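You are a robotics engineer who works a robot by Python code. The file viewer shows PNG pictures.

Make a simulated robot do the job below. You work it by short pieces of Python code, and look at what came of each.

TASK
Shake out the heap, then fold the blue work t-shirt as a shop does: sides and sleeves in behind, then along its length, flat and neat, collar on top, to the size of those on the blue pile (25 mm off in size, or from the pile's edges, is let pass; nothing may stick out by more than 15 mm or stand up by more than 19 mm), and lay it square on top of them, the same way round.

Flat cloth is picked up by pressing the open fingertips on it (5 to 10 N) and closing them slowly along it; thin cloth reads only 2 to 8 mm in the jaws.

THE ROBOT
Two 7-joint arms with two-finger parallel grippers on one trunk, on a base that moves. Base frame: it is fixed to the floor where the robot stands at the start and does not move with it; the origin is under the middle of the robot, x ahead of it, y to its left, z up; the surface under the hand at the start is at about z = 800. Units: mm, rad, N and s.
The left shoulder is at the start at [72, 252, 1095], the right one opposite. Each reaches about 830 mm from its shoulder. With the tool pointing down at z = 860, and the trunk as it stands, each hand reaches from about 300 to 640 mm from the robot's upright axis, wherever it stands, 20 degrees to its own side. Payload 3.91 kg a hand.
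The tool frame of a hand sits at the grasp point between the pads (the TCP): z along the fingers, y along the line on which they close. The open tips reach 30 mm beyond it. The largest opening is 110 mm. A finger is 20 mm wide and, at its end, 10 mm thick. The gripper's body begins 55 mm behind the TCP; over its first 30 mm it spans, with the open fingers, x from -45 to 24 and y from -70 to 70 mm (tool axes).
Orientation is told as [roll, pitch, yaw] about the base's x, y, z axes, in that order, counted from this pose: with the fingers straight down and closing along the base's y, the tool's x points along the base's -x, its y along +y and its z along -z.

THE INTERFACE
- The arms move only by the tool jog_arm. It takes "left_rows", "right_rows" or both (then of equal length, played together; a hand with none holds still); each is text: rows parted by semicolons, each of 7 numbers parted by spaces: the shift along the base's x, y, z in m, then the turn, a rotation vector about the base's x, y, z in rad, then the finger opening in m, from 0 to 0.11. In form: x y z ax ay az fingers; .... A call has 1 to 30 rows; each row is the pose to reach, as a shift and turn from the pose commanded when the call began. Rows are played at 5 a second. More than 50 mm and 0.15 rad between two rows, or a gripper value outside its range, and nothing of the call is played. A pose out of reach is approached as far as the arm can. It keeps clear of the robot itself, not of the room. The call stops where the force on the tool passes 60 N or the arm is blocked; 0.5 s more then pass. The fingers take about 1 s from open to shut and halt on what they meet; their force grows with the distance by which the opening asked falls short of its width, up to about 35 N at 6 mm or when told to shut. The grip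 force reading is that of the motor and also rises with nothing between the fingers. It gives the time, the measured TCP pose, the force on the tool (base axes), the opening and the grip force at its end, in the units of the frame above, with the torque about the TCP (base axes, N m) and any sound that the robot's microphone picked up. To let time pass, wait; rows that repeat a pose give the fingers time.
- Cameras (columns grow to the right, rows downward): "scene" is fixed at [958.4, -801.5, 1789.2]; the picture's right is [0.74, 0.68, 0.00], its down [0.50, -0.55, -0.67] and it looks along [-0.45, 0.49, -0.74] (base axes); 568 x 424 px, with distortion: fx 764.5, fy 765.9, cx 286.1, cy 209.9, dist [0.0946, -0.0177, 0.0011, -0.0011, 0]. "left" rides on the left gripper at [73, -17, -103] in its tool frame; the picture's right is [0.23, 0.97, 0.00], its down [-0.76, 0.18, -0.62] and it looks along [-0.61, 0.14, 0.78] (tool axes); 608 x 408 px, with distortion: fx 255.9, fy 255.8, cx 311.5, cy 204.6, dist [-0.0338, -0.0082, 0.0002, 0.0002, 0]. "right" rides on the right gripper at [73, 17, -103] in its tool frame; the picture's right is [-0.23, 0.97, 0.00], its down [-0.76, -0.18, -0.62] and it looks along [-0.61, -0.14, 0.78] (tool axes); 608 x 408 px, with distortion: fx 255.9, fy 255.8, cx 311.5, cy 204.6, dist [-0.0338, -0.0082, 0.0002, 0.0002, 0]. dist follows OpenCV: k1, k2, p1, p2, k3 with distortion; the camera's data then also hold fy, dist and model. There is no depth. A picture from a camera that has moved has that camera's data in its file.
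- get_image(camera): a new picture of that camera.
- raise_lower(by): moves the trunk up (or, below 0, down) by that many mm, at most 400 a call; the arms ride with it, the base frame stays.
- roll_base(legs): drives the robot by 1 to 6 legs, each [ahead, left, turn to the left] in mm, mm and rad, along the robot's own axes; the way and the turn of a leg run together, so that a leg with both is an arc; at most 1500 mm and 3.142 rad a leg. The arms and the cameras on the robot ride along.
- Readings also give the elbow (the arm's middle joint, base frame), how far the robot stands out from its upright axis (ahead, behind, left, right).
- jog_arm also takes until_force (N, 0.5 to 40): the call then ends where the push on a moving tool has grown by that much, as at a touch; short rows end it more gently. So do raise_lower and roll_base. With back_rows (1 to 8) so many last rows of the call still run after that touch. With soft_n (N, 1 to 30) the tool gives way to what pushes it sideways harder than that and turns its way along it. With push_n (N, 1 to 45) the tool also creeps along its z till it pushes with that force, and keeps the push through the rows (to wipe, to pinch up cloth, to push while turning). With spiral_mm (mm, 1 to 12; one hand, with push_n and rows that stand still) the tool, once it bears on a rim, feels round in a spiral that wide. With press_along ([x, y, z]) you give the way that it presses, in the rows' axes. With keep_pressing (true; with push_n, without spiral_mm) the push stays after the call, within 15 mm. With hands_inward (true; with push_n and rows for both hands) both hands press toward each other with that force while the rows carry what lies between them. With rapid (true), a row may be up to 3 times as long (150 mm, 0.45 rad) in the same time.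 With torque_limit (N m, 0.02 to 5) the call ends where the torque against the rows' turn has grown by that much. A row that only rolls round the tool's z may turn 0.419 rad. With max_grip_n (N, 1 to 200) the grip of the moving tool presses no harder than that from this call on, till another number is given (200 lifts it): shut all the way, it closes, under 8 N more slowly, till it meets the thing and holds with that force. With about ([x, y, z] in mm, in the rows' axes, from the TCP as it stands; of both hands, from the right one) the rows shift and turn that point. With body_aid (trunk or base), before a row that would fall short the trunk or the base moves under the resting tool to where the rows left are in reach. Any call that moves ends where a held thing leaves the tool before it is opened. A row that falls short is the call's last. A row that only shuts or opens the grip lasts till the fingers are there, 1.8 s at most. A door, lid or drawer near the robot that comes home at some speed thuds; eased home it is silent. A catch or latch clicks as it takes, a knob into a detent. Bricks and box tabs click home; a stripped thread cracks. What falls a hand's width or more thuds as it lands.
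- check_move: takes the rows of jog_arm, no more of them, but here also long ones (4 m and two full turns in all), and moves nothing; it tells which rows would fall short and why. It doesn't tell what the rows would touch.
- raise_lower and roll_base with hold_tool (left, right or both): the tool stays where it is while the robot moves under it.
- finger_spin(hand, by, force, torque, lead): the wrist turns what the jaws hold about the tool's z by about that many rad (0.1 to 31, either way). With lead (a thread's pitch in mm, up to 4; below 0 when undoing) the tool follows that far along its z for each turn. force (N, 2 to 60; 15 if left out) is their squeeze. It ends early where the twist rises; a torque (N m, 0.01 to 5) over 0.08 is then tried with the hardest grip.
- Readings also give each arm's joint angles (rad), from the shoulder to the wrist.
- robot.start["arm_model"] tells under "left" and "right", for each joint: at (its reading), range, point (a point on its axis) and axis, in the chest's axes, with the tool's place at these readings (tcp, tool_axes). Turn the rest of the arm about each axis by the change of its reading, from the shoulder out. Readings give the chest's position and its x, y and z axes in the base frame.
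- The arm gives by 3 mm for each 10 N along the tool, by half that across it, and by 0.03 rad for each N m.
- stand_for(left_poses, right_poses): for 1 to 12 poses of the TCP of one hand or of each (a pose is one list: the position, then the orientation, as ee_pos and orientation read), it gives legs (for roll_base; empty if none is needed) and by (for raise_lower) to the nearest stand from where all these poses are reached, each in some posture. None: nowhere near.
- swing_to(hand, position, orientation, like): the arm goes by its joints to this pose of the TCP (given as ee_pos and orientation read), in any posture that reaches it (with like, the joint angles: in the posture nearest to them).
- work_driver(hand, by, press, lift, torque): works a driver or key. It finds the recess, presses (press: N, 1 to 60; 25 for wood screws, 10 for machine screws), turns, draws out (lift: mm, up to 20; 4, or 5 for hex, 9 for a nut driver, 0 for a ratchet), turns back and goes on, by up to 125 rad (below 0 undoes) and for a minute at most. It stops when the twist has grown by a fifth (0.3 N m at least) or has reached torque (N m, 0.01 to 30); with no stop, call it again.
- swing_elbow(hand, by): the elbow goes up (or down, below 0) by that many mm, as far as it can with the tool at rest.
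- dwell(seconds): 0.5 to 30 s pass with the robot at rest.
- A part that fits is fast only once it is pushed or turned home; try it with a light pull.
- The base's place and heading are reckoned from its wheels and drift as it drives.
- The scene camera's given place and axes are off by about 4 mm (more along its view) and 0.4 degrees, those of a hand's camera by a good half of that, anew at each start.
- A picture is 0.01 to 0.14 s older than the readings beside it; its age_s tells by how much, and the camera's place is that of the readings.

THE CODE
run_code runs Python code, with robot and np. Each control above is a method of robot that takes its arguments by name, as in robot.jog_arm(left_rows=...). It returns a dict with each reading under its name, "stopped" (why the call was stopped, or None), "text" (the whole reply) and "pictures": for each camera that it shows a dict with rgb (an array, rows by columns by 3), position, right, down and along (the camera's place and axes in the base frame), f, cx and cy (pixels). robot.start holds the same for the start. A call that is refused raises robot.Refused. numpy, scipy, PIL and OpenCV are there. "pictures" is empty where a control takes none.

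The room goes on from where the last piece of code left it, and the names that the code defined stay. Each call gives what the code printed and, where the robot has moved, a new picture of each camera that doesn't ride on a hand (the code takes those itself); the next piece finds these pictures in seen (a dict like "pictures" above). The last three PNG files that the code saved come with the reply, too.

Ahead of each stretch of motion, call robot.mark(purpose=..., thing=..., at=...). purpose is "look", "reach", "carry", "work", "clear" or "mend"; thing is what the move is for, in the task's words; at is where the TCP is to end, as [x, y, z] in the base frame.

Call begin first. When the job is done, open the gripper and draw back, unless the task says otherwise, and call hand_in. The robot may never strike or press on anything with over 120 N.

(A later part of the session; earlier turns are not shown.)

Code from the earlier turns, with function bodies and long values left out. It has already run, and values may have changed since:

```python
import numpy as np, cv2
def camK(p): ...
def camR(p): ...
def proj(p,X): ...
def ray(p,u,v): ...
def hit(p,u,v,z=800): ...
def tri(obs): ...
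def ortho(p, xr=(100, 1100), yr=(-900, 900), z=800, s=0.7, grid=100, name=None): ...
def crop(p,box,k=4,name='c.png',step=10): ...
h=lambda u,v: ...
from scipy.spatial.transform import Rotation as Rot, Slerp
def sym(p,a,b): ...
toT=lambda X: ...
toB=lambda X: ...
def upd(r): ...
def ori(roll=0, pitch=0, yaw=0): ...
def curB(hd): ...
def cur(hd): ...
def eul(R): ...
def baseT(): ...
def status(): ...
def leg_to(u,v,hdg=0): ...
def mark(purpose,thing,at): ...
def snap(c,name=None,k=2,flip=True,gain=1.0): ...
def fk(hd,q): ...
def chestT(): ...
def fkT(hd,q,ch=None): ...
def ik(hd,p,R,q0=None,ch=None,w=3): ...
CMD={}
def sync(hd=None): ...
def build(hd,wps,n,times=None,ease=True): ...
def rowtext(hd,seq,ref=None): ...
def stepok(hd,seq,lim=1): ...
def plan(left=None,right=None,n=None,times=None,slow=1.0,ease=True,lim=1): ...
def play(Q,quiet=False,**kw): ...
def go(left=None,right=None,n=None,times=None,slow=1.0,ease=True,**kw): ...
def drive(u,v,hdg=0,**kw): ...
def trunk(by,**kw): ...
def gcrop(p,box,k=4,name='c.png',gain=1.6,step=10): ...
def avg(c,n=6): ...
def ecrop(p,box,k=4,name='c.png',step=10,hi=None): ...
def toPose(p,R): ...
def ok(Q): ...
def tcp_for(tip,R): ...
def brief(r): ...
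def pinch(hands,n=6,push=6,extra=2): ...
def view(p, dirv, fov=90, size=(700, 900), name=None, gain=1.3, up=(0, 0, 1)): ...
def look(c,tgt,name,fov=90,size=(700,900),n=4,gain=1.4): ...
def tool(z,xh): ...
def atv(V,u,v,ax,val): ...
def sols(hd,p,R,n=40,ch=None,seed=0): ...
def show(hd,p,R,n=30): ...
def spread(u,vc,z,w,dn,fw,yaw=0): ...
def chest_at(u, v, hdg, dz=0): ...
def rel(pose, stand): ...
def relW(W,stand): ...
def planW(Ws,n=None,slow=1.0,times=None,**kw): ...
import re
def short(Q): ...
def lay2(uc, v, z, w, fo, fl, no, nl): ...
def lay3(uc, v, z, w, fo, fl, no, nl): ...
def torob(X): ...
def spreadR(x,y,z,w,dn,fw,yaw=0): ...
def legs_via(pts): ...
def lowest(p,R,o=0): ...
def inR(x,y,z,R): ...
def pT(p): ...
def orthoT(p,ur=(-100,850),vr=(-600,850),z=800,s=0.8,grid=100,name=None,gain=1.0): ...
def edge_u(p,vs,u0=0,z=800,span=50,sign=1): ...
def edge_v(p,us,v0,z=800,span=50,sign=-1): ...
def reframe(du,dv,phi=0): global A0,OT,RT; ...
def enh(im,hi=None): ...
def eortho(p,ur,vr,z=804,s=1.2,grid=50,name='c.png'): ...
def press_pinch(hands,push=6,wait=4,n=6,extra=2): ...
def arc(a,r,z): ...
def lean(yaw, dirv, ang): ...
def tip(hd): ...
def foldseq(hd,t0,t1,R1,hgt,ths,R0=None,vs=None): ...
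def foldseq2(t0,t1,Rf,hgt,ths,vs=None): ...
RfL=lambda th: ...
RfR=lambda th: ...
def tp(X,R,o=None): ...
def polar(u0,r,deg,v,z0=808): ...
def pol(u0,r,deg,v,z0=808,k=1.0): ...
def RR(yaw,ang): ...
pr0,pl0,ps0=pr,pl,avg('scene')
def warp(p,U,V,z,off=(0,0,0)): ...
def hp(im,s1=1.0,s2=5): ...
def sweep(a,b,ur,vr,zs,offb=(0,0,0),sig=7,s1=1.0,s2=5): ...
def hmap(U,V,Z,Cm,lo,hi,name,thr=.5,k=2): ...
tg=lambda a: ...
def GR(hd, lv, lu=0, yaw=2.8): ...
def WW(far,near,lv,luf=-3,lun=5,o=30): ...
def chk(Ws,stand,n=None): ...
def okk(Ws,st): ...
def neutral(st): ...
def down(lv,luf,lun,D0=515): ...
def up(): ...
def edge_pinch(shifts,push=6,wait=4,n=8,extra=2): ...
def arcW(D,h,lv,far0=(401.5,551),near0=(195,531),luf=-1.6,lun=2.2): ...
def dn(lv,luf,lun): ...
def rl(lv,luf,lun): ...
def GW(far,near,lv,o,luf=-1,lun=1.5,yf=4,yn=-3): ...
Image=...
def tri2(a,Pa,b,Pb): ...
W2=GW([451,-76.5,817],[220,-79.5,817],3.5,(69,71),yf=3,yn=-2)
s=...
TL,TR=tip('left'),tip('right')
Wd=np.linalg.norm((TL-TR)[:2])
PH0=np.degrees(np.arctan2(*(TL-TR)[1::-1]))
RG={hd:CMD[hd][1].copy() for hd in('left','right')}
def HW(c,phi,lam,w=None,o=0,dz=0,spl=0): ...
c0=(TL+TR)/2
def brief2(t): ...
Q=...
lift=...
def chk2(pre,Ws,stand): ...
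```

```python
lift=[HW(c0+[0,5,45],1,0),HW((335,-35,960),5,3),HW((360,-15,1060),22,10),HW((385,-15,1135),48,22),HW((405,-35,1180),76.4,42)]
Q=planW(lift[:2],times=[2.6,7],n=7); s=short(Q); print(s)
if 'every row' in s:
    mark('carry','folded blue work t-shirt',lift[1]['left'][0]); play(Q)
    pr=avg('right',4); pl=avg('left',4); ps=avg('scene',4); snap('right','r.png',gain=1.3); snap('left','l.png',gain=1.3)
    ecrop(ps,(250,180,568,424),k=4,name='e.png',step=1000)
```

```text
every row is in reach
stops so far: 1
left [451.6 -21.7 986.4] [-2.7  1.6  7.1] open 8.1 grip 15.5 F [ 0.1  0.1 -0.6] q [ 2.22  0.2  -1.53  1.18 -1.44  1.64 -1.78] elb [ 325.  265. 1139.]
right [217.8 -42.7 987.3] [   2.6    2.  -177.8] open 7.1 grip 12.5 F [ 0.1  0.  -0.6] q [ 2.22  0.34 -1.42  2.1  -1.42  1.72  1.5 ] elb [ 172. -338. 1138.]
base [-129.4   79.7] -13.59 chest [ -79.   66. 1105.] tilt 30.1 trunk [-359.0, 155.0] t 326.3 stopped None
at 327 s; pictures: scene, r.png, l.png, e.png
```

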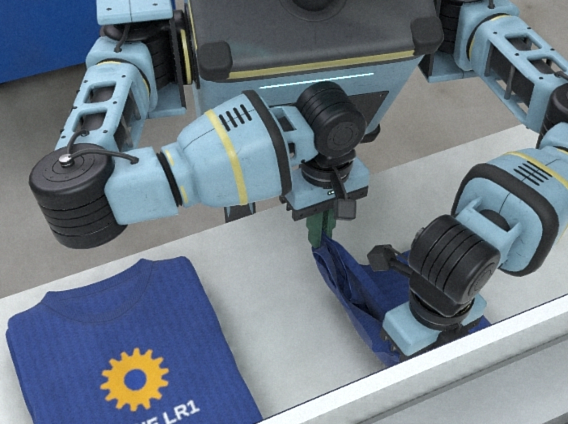

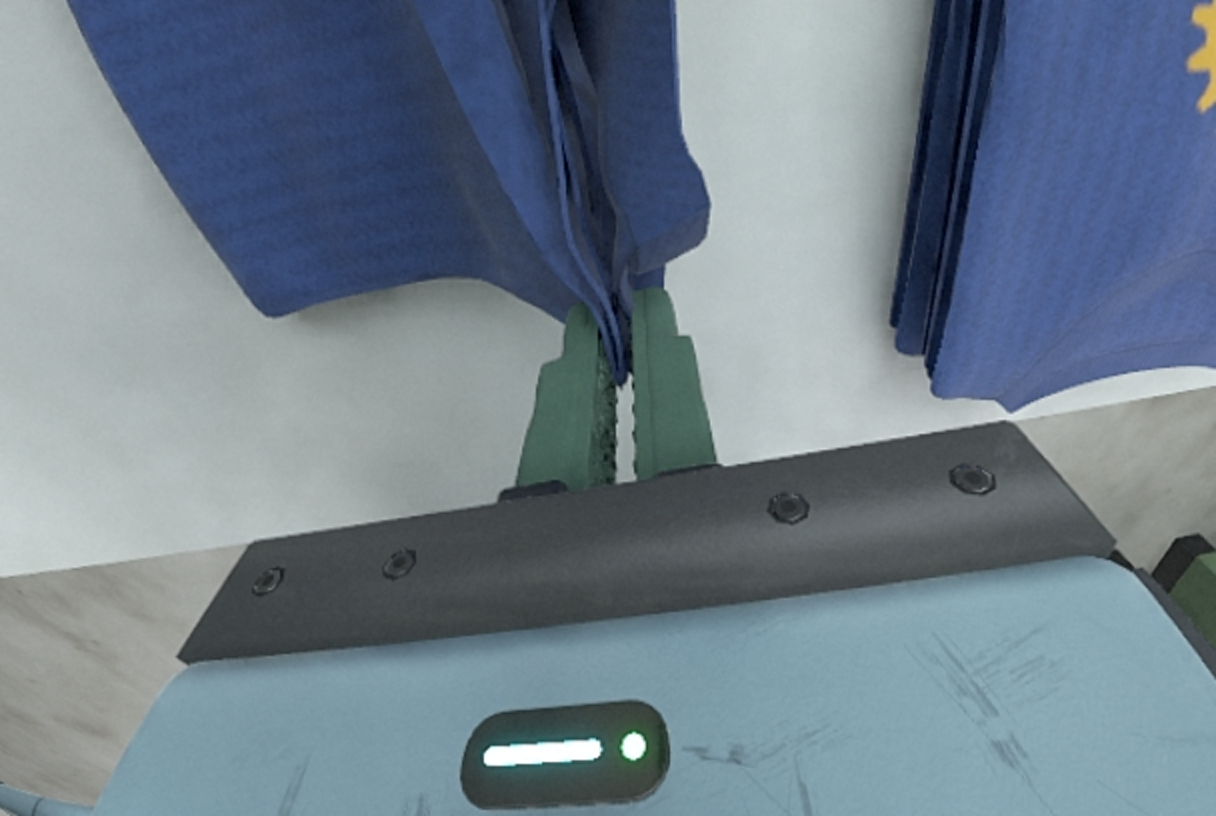

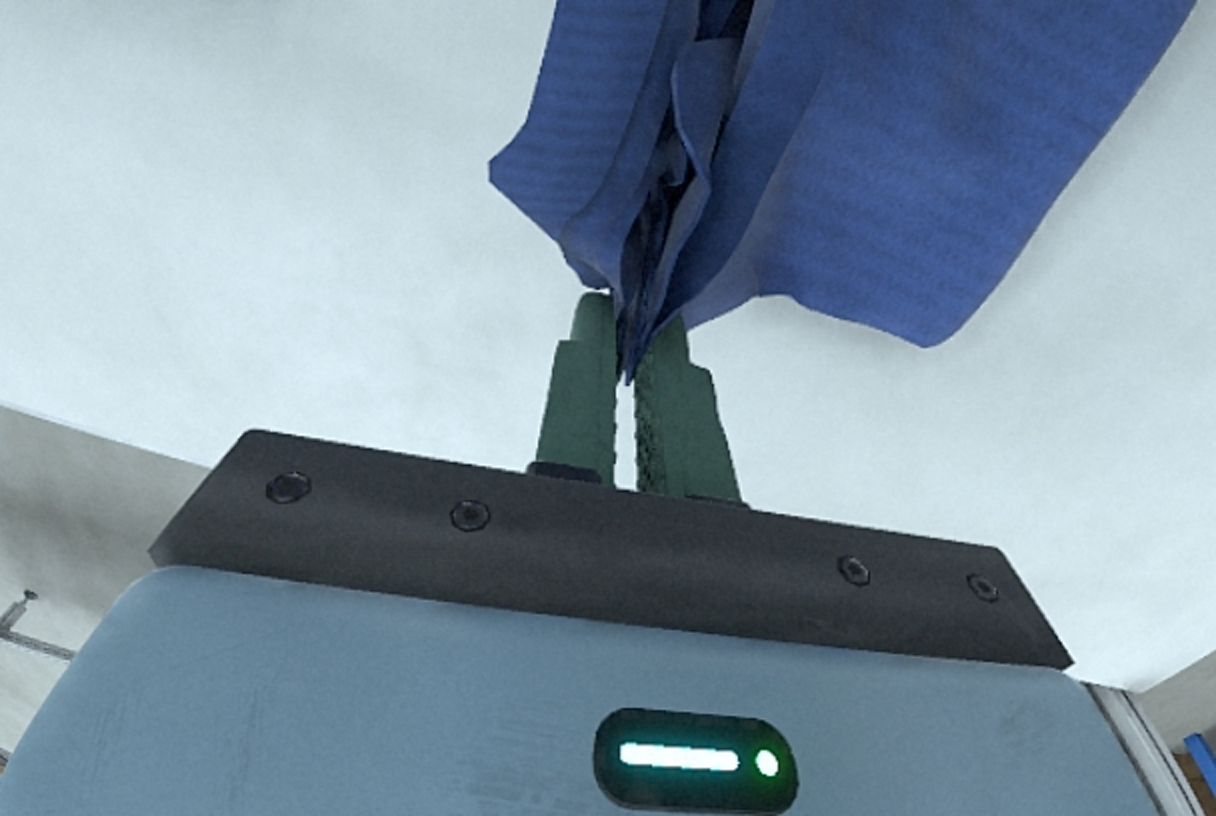

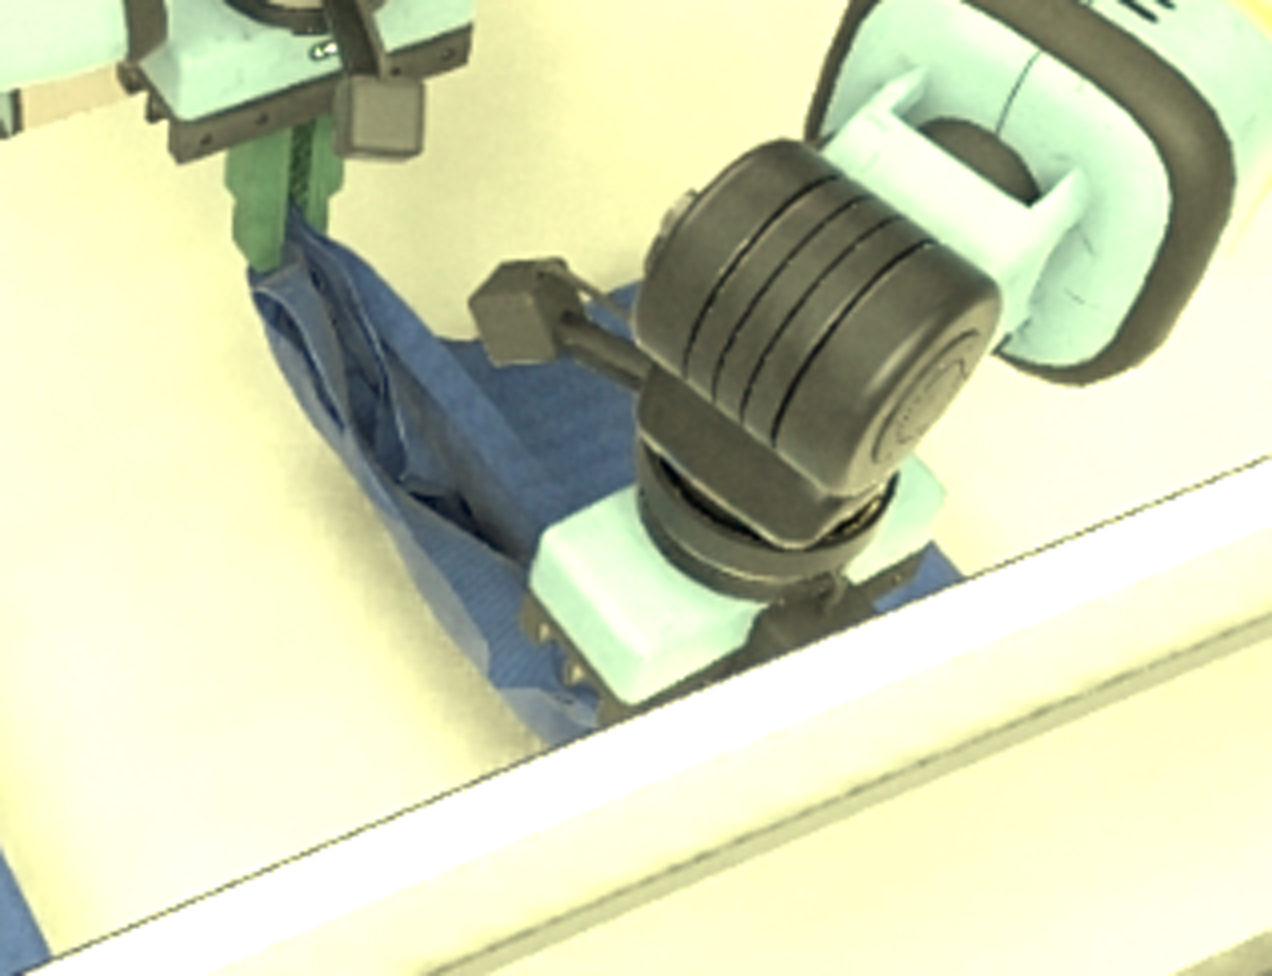

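```python
Q=planW(lift[2:],times=[3,6.5,11.5],n=14); s=short(Q); print(s,len(Q['left']))
if 'every row' in s:
    mark('carry','folded blue work t-shirt',lift[-1]['left'][0]); play(Q)
    pr=avg('right',4); pl=avg('left',4); ps=avg('scene',4); snap('right','r.png',gain=1.3); snap('left','l.png',gain=1.3)
    ecrop(ps,(200,100,568,424),k=3,name='e.png',step=1000)
```

```text
every row is in reach 14
stops so far: 1
left [ 413.7   83.7 1198.3] [-41.6   3.2  76.9] open 8.1 grip 15.1 F [-0.2 -0.4  0.6] q [ 2.63  0.62 -1.44  1.87 -1.7   1.6  -0.28] elb [ 275.  413. 1244.]
right [ 357.6 -143.2 1199.8] [  41.7    2.7 -104.7] open 7.1 grip 11.8 F [-0.1 -0.  -1.2] q [ 2.63  0.52 -1.43  1.84 -1.72  1.64 -0.23] elb [ 100. -380. 1251.]
base [-129.4   79.8] -13.59 chest [ -78.   66. 1104.] tilt 30.2 trunk [-359.0, 155.0] t 329.9 stopped None
at 331 s; pictures: scene, r.png, l.png, e.png
```

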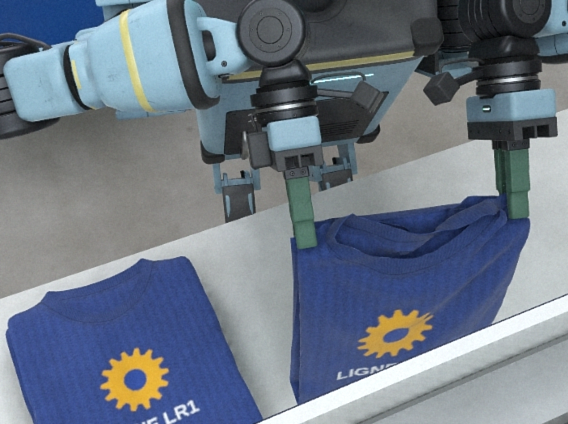

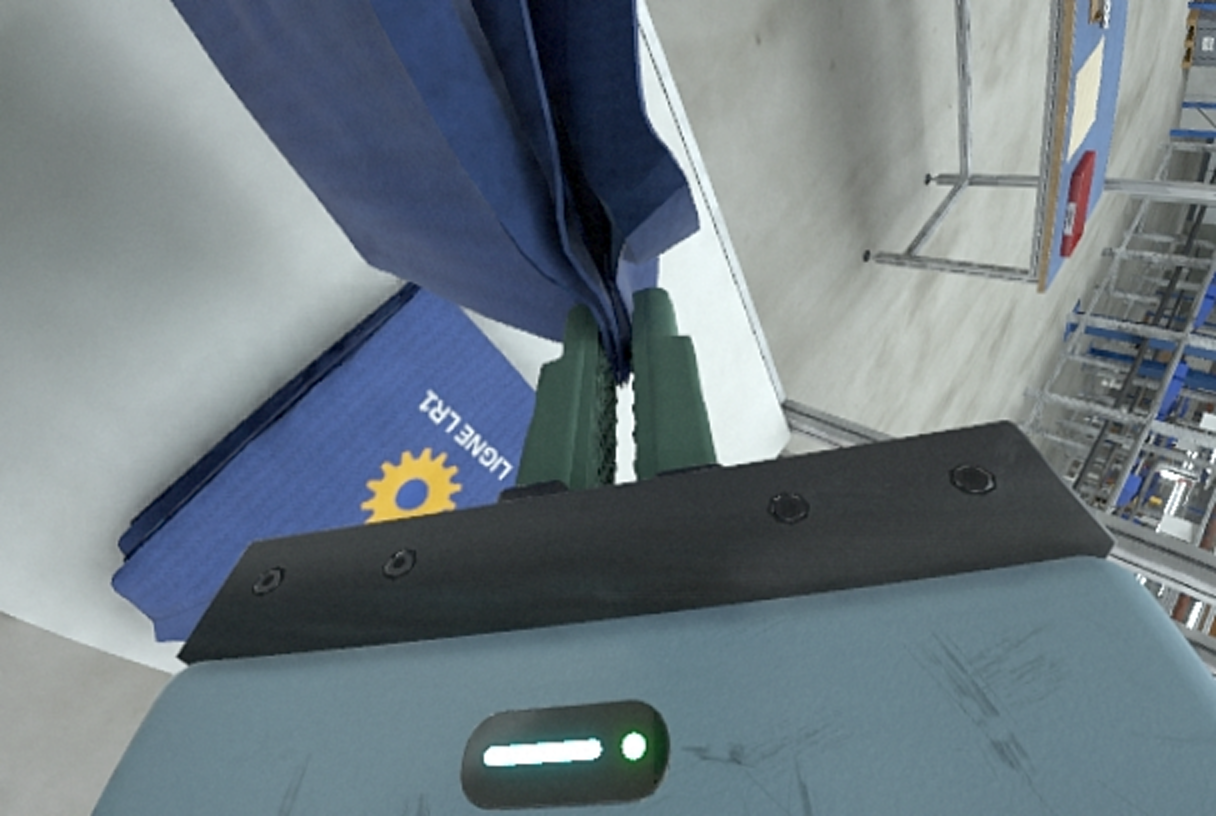

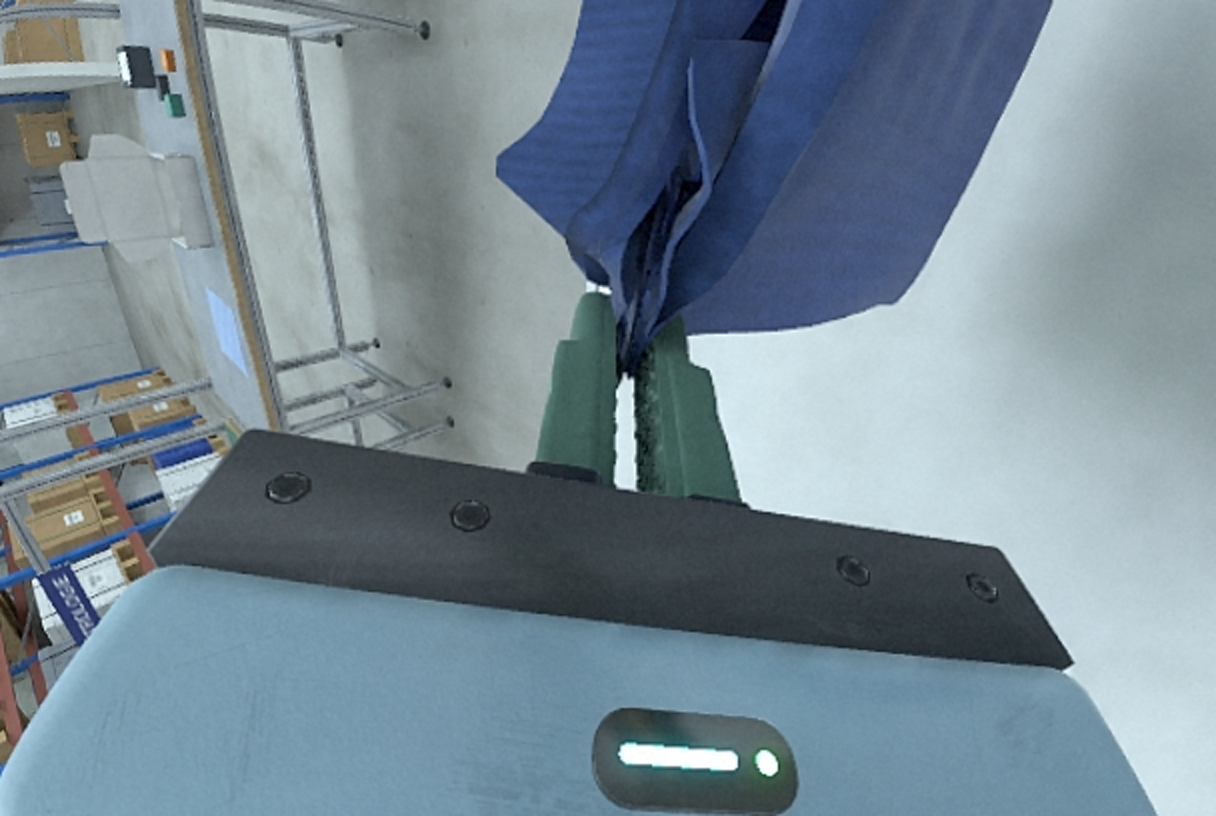

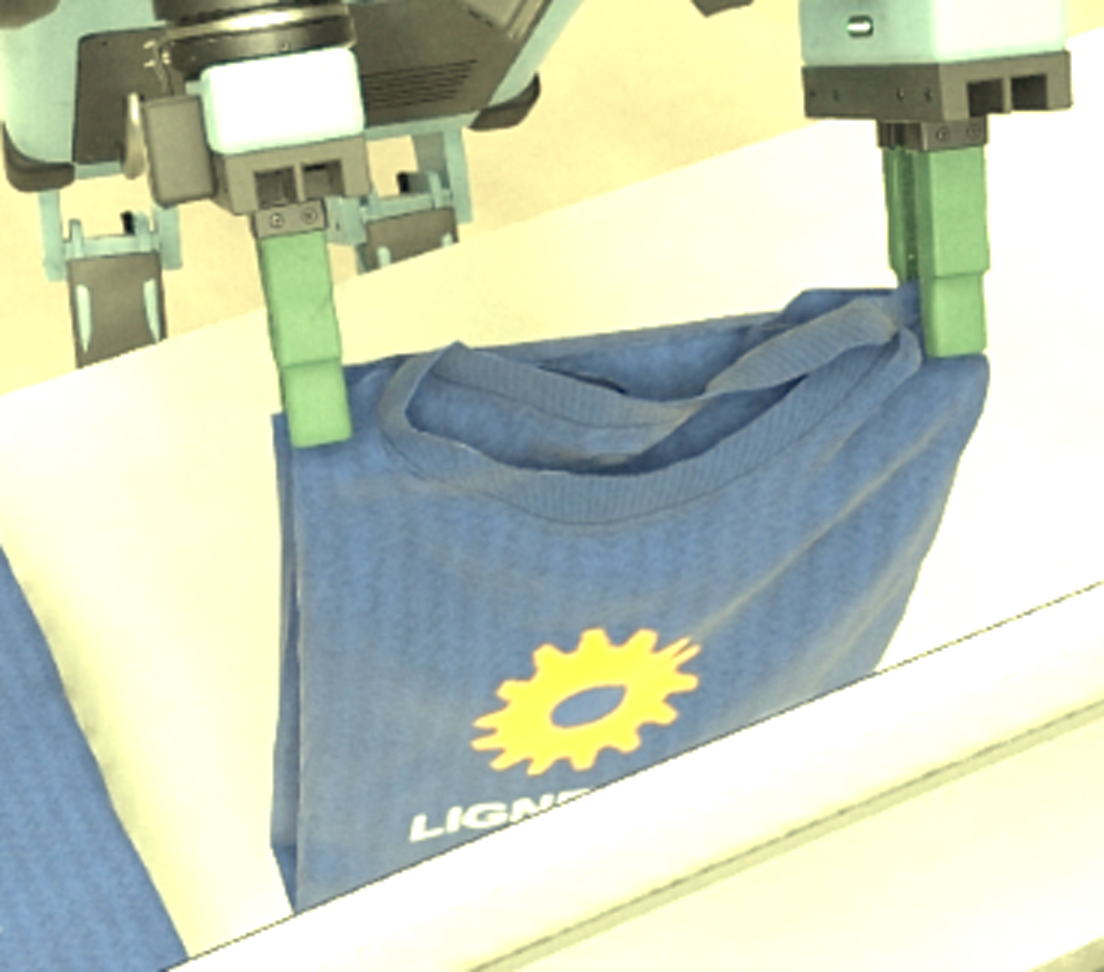

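```python
def rayT(p,x,y):
    q=pT(p); return np.array(q['position']),ray(q,x,y)
def onplane(p,x,y,P0,nrm):
    o,r=rayT(p,x,y); return o+r*((np.array(P0)-o)@nrm)/(r@nrm)
fl=lambda x,y:(607.5-x/2+0.0,407.5-y/2)
TL,TR=tip('left'),tip('right'); d=(TL-TR); d[2]=0; d/=np.linalg.norm(d); nrm=np.array([d[1],-d[0],0]); print(TL,TR,nrm)
for name,p,px,T in(('right',pr,(365,263),TR),('left',pl,(895,303),TL)):
    o,r=rayT(p,*fl(*px))
    for z in(900,885,870,855):
        X=o+r*(z-o[2])/r[2]; print(name,z,'lateral',round((X-T)@d,1),'fwd',round((X-T)@nrm,1))
eortho(pr,(0,460),(-520,-120),z=855,s=2,name='c.png')
```

```text
[ 432.25766781   77.66969462 1180.        ] [ 377.74233219 -147.66969462 1180.        ] [ 0.971961   -0.23514211  0.        ]
right 900 lateral -1009.5 fwd 589.4
right 885 lateral -1050.9 fwd 614.9
right 870 lateral -1092.3 fwd 640.4
right 855 lateral -1133.7 fwd 665.9
left 900 lateral 1220.9 fwd 981.2
left 885 lateral 1270.3 fwd 1021.7
left 870 lateral 1319.6 fwd 1062.2
left 855 lateral 1369.0 fwd 1102.6
at 331 s; pictures: c.png
```

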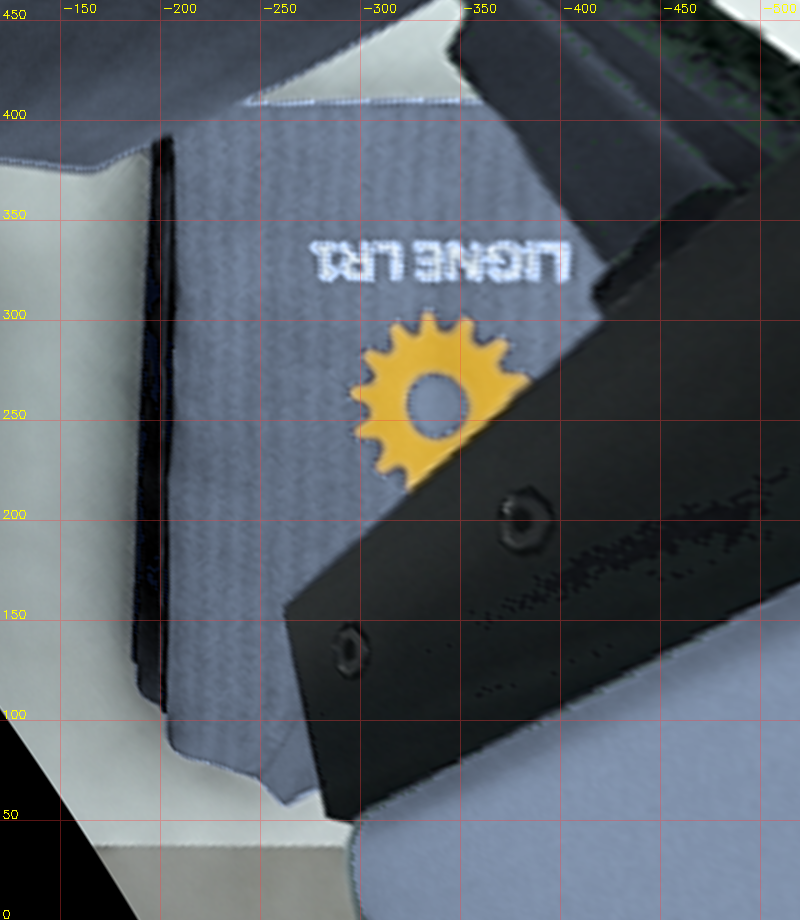

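```python
fl=lambda x,y:(x/2-.25,y/2-.25)
for name,p,px,T in(('right',pr,(365,263),TR),('left',pl,(895,303),TL)):
    o,r=rayT(p,*fl(*px))
    for z in(915,900,885,870):
        X=o+r*(z-o[2])/r[2]; print(name,z,'lateral',round((X-T)@d,1),'fwd',round((X-T)@nrm,1))
def lay(vc,le,uend=148,ut=425):
    return [HW((ut,vc,1180),90,45),HW((ut,vc,1140),90,47),HW((345,vc,1085),90,50),HW((245,vc,980),90,le-5),HW((uend,vc,872),90,le),HW((uend+2,vc,890),90,le,o=45),HW((uend-68,vc,890),90,le,o=45)]
for ub in(-380,-400,-420,-440):
    print(ub,[(le,brief2(chk2([],lay(-339,le),(ub,-339,0)))) for le in(55,62,70)])
```

```text
right 915 lateral -5.0 fwd -9.7
right 900 lateral -8.0 fwd -7.0
right 885 lateral -10.9 fwd -4.4
right 870 lateral -13.9 fwd -1.8
left 915 lateral 22.6 fwd -27.8
left 900 lateral 26.1 fwd -26.0
left 885 lateral 29.6 fwd -24.2
left 870 lateral 33.1 fwd -22.4
-380 [(55, 'ok'), (62, 'ok'), (70, 'L5j')]
-400 [(55, 'L1r R1r'), (62, 'L1r R1r'), (70, 'L1-5r R1r')]
-420 [(55, 'L1-2r R1-2r'), (62, 'L1-2r R1-2r'), (70, 'L1-5r R1-2r')]
-440 [(55, 'L1-2r R1-2r'), (62, 'L1-2r R1-2r'), (70, 'L1-5r R1-2r')]
at 331 s; pictures: scene
```

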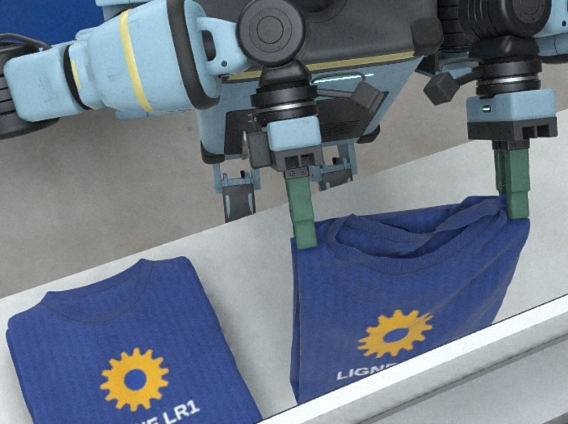

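```python
q=pT(ps); print('blue cabinet foot',hit(q,163,62,0).round(),hit(q,178,58,0).round(), 'start origin',toT(np.array([0,0,0.])).round())
```

```text
blue cabinet foot [-1521.   193.     0.] [-1521.   253.    -0.] start origin [-345.   -5.    0.]
at 331 s; pictures: none, as the robot has not moved
```

```python
mark('carry','folded blue work t-shirt',[150,-224,1200])
r=drive(-374,-339,0)
pr=avg('right',6); pl=avg('left',6); ps=avg('scene',6)
snap('right','r.png',gain=1.3); snap('left','l.png',gain=1.3)
ecrop(ps,(0,60,330,424),k=3,name='e.png',step=1000)
print(tip('left'),tip('right'))
```

```text
stops so far: 1
left [ 148.8 -209.8 1198.8] [-41.6   3.2  90.7] open 8.1 grip 15.1 F [-0.2 -0.5  0.6] q [ 2.63  0.62 -1.44  1.87 -1.7   1.6  -0.29] elb [ -64.   77. 1244.]
right [ 148.7 -444.  1199.7] [ 41.6   2.8 -90.9] open 7.1 grip 12.1 F [ 0.  -0.1 -1.1] q [ 2.63  0.52 -1.43  1.84 -1.72  1.64 -0.23] elb [ -45. -736. 1251.]
base [-380.6 -346.4] 0.5 chest [-325. -345. 1104.] tilt 30.2 trunk [-358.0, 156.0] t 335.5 stopped None
[ 168.74188926 -210.79863904 1176.40009164] [ 168.586239   -443.19014675 1177.29185055]
at 337 s; pictures: scene, r.png, l.png, e.png
```

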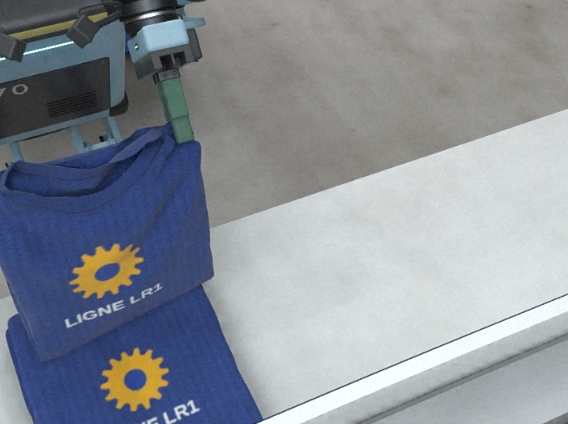

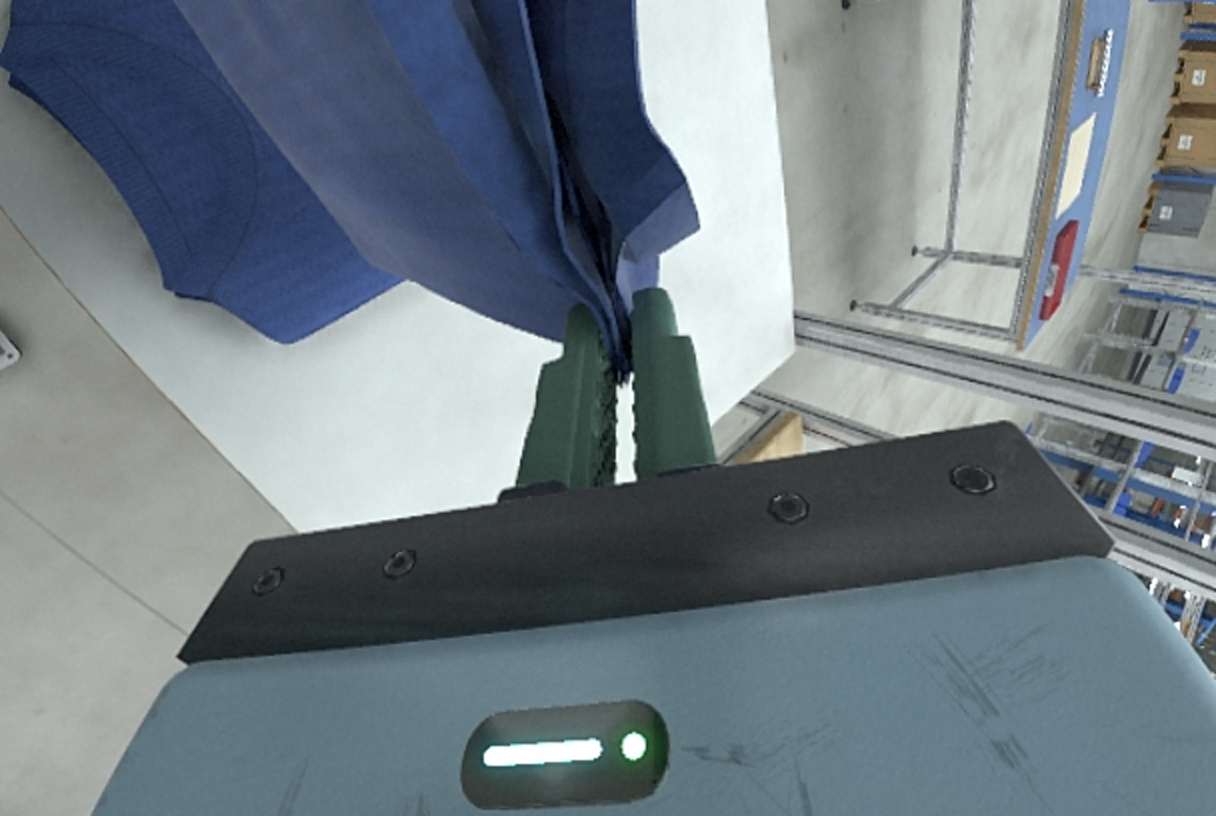

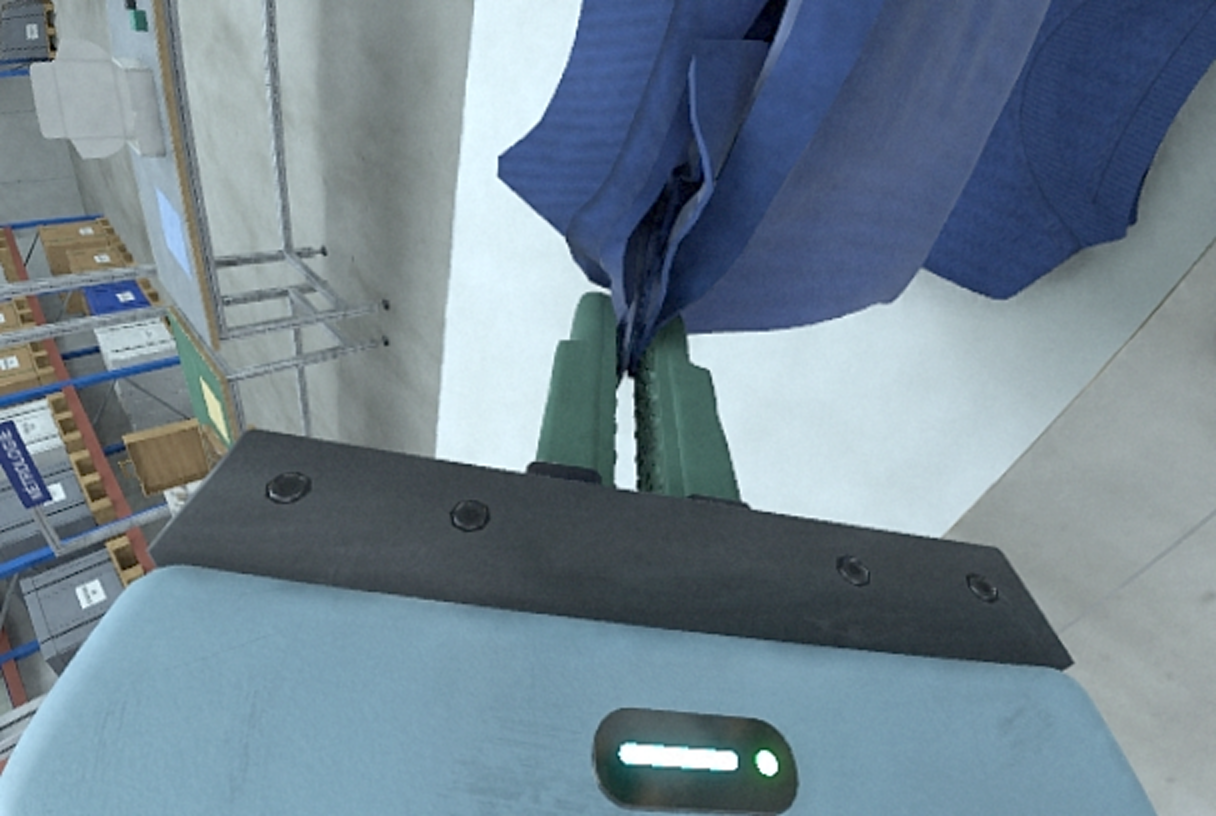

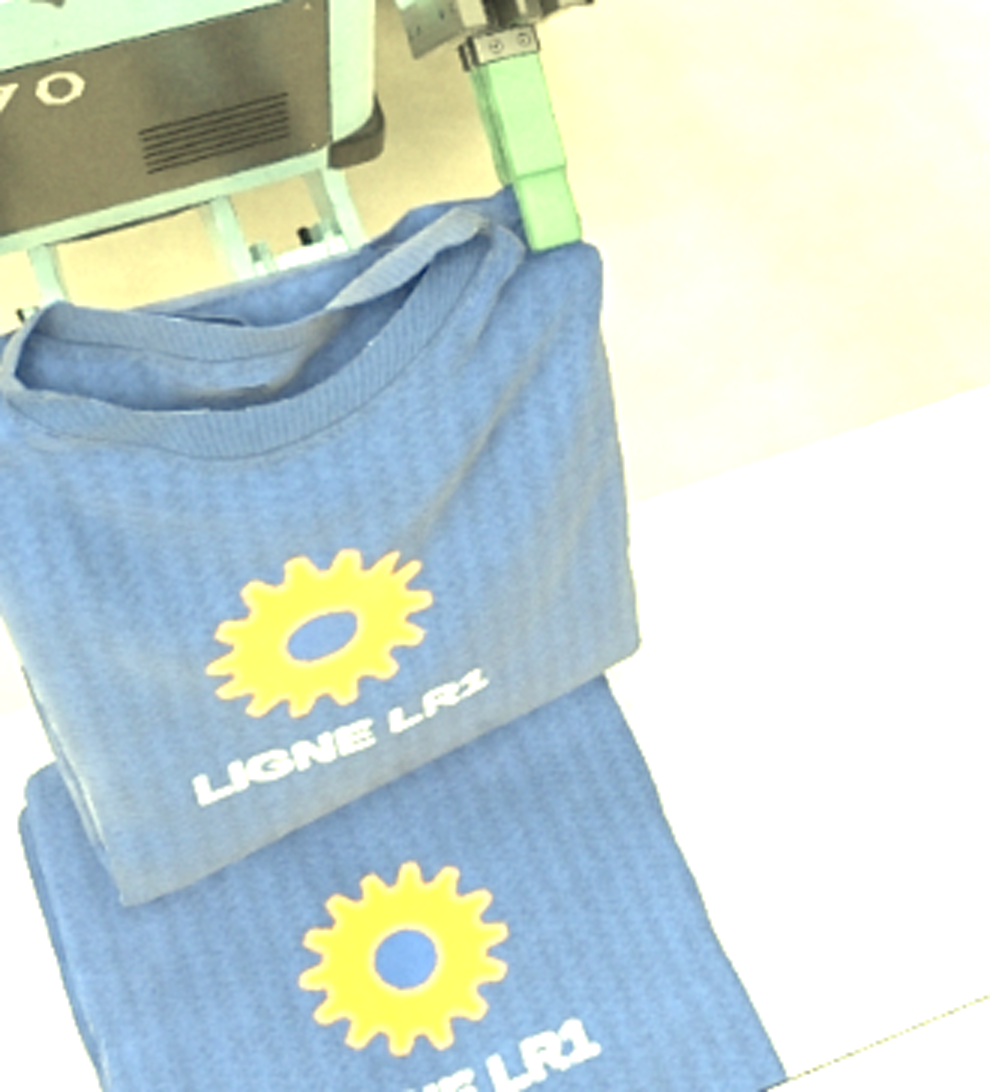

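```python
eortho(pr,(0,260),(-520,-160),z=855,s=2.5,name='c.png'); eortho(pl,(0,260),(-520,-160),z=855,s=2.5,name='d.png')
S=pT(ps)
print('scene: L corner',tri([(S,639/3,60+653/3),(pT(pl),*fl(895,303))]))
print('scene: R corner',tri([(S,125/3,60+903/3),(pT(pr),*fl(362,260))]))
# left fingertip (upper finger) in the scene picture against its told place
R=cur('left')[1]; P=cur('left')[0]
for s in(1,-1):
    X=P+R@np.array([0,s*(4+10),30]); print(s,X.round(),proj(S,X[None])[0].round(1),(555/3,60+248/3))
```

```text
scene: L corner (array([ 147.10336383, -174.45830229,  860.33311569]), [np.float64(1.8028856737726588), np.float64(1.8028856737726222)])
scene: R corner (array([ 171.34096663, -447.36318944,  848.53093798]), [np.float64(10.692907087384489), np.float64(10.692907087384455)])
1 [ 158. -211. 1167.] [167.6 139.7] (185.0, 142.66666666666669)
-1 [ 179. -210. 1186.] [172.6 138.7] (185.0, 142.66666666666669)
at 337 s; pictures: c.png, d.png
```

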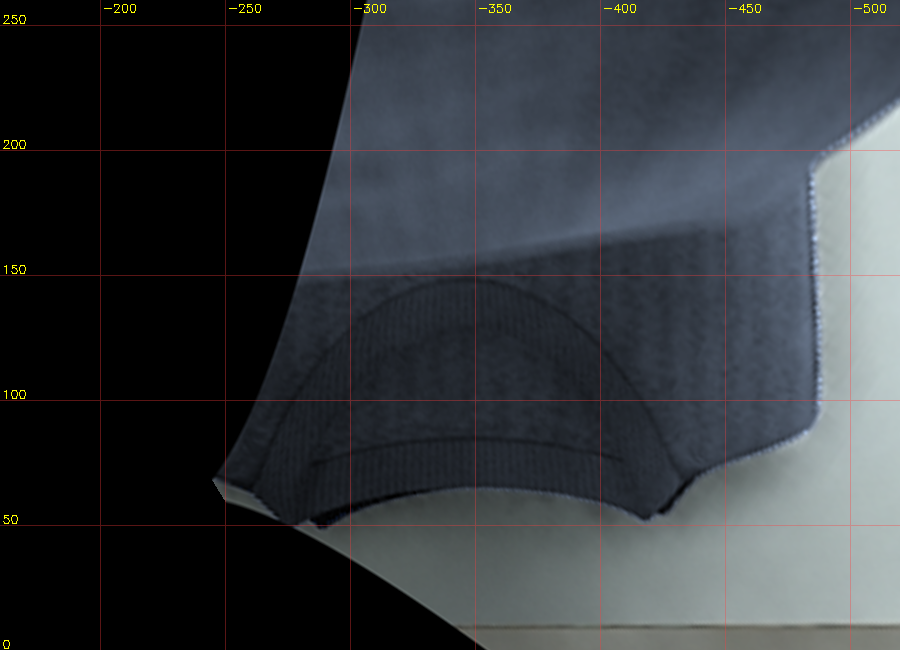

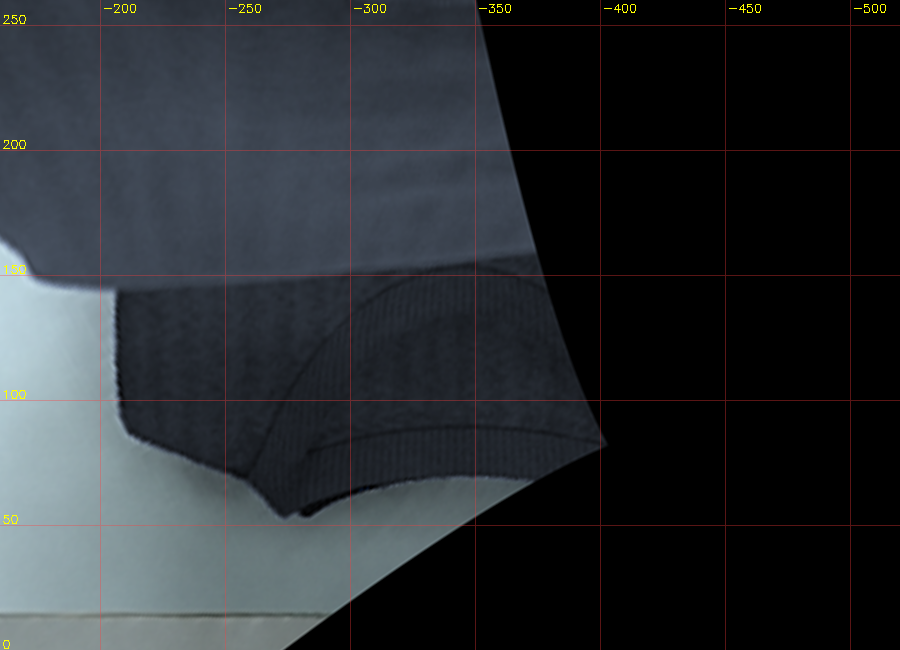

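```python
# offset of the scene camera from pile features seen by both
S=pT(ps); S0=pT(ps0)
obs=[(pl,(53,-274,855),(61,-260,855)),(pl,(153,-349,855),(152,-330,855)),(pr,(52,-421,855),(63,-402,855)),(pr,(149,-349,855),(152,-330,855))]
for p,a,b in obs:
    Pa=pT(p); ua=proj(Pa,np.array([a],float))[0]; ub=proj(S,np.array([b],float))[0]
    for off in([0,-18,0],):
        S2=dict(S); S2['position']=np.array(S['position'])+off
        X,e=tri([(Pa,*ua),(S2,*ub)]); print(X.round(1),np.round(e,1))
S2=dict(S); S2['position']=np.array(S['position'])+[0,-18,0]
def onpl(q,x,y,ax,val):
    o=np.array(q['position']); r=ray(q,x,y); return (o+r*(val-o[ax])/r[ax]).round(1)
print('L',tri([(S2,639/3,60+653/3),(pT(pl),*fl(895,303))]))
for u in(165,175,185): print('R',u,onpl(S2,125/3,60+903/3,0,u))
for u in(145,155,165): print('L',u,onpl(S2,639/3,60+653/3,0,u))
# front view of the hanging packet
U,V=np.meshgrid(np.arange(1230,820,-.5),np.arange(-130,-520,-.5),indexing='ij')
X=np.c_[np.full(U.size,170.),V.ravel(),U.ravel()]; uv=proj(S2,X).astype(np.float32).reshape(*U.shape,2)
im=cv2.remap(enh(ps['rgb']),uv[...,0],uv[...,1],cv2.INTER_CUBIC)
for z in range(850,1230,50): cv2.line(im,(0,(1230-z)*2),(im.shape[1],(1230-z)*2),(255,60,60),1); cv2.putText(im,str(z),(2,(1230-z)*2-2),0,.4,(255,255,0))
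for v in range(-150,-520,-50): cv2.line(im,((-130-v)*2,0),((-130-v)*2,im.shape[0]),(255,60,60),1); cv2.putText(im,str(v),((-130-v)*2+2,12),0,.4,(255,255,0))
Image.fromarray(im).save('c.png')
```

```text
[  51.7 -275.3  843.4] [1.4 1.4]
[ 152.9 -348.4  856.4] [0.4 0.4]
[  50.7 -421.6  840.2] [1. 1.]
[ 149.4 -348.3  851.4] [0.5 0.5]
L (array([ 146.92320409, -183.96087125,  862.48325118]), [np.float64(6.961225274982404), np.float64(6.961225274982324)])
R 165 [ 165.  -455.8  835.8]
R 175 [ 175.  -454.6  850.1]
R 185 [ 185.  -453.5  864.4]
L 145 [ 145.  -190.1  858. ]
L 155 [ 155.  -192.9  871.6]
L 165 [ 165.  -195.7  885.1]
at 337 s; pictures: c.png
```

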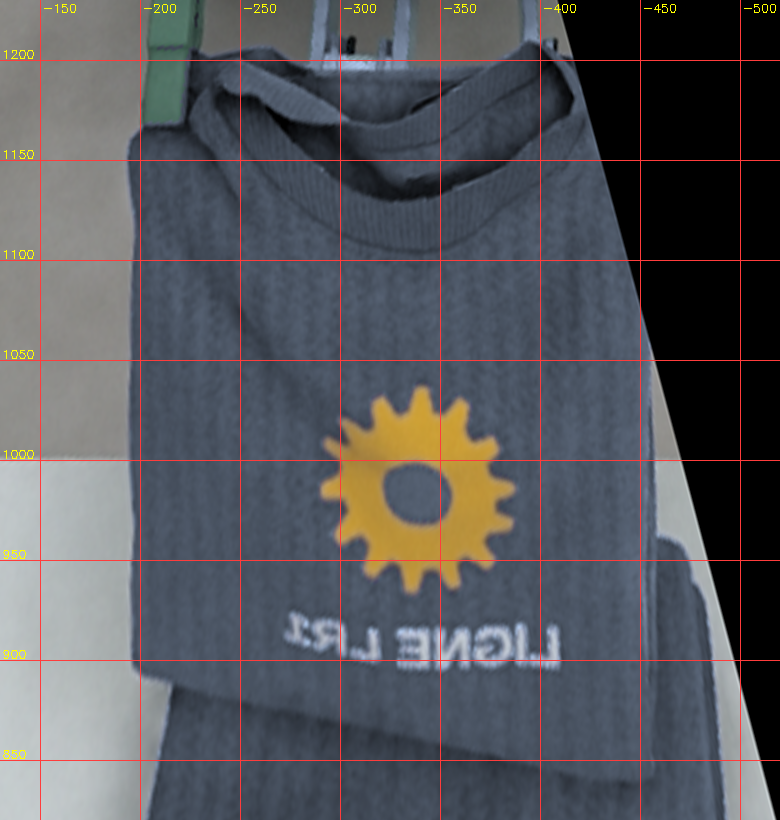

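```python
sync()
for hd in('left','right'): CMD[hd]=(CMD[hd][0],CMD[hd][1],0)
out=[HW((300,-343,1186),87,48),HW((420,-354,1178),84.5,53),HW((438,-355,1160),84,54),HW((436,-355,1136),84,54)]
back=[HW((385,-355,1110),85,54),HW((310,-353,1060),86,55),HW((248,-351,1010),87,57),HW((195,-350,960),87.5,59),HW((152,-349,910),88,61),HW((128,-348,879),88,62)]
rels=[HW((130,-348,896),88,62,o=45),HW((55,-348,898),88,60,o=45)]
print(brief2(short(planW(out+back+rels,n=30))))
print(short(planW(out,n=12,times=[4,8,9.3,10.5])))
print([lowest(*back[-1][hd][:2],8) for hd in('left','right')])
```

```text
L30j R29-30j
every row is in reach
[(np.float64(866.1), np.float64(854.5)), (np.float64(866.2), np.float64(855.0))]
at 337 s; pictures: scene
```

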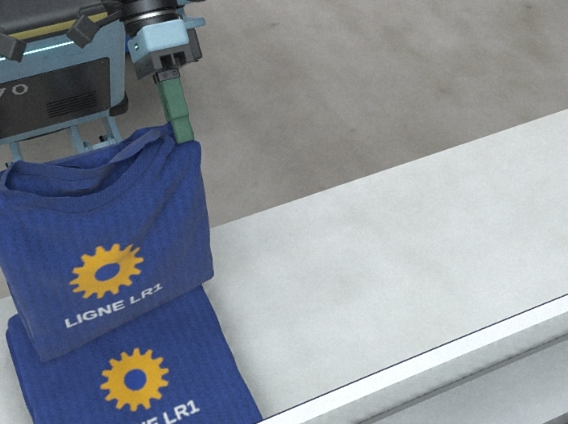

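```python
Q=planW(out[:3],n=12,times=[4,8,9.6]); s=short(Q); print(s)
if 'every row' in s:
    mark('carry','folded blue work t-shirt: onto the blue pile',back[-1]['left'][0]); play(Q)
    pr=avg('right',6); pl=avg('left',6); ps=avg('scene',4)
    eortho(pr,(220,500),(-520,-160),z=855,s=2.5,name='c.png'); eortho(pl,(220,500),(-520,-160),z=855,s=2.5,name='d.png')
    snap('left','l.png',gain=1.3)
```

```text
every row is in reach
stops so far: 1
left [ 426.2 -235.8 1177.1] [-54.    2.9  84.3] open 8.1 grip 15.1 F [-0.5 -0.6  1.4] q [ 2.39  0.1  -1.46  0.64 -1.91  1.02 -1.03] elb [  10.  -86. 1192.]
right [ 401.6 -468.6 1177.4] [ 53.9   2.9 -96.3] open 7.1 grip 11.8 F [-0.1  0.2 -1.1] q [ 2.43  0.2  -1.54  0.89 -2.05  1.18 -0.66] elb [   9. -631. 1202.]
base [-380.6 -346.7] 0.5 chest [-325. -345. 1104.] tilt 30.2 trunk [-358.0, 156.0] t 339.4 stopped None
Traceback (most recent call last):
  File "code149", line 5, in <module>
    pr=avg('right',6); pl=avg('left',6); ps=avg('scene',4)
  File "code13", line 3, in avg
    ps=[snap(c) for i in range(n)]; p=dict(ps[-1]); p['rgb']=np.mean([x['rgb'] for x in ps],0).round().astype(np.uint8); P[c]=p; return p
        ~~~~^^^
  File "code5", line 27, in snap
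    r=upd(robot.get_image(camera=c)); p=r['pictures'][c]; P[c]=p
                                                          ~^^^
IndexError: only integers, slices (`:`), ellipsis (`...`), numpy.newaxis (`None`) and integer or boolean arrays are valid indices
at 339 s; pictures: scene
```

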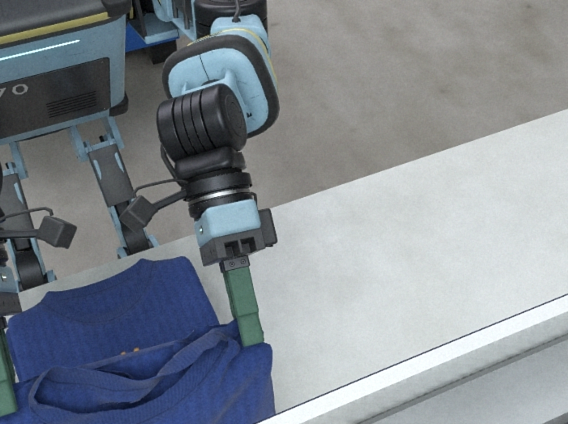

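```python
P={}
pr=avg('right',6); pl=avg('left',6); ps=avg('scene',4)
eortho(pr,(220,500),(-520,-160),z=855,s=2.5,name='c.png'); eortho(pl,(220,500),(-520,-160),z=855,s=2.5,name='d.png')
snap('left','l.png',gain=1.3)
```

```text
at 341 s; pictures: c.png, d.png, l.png
```

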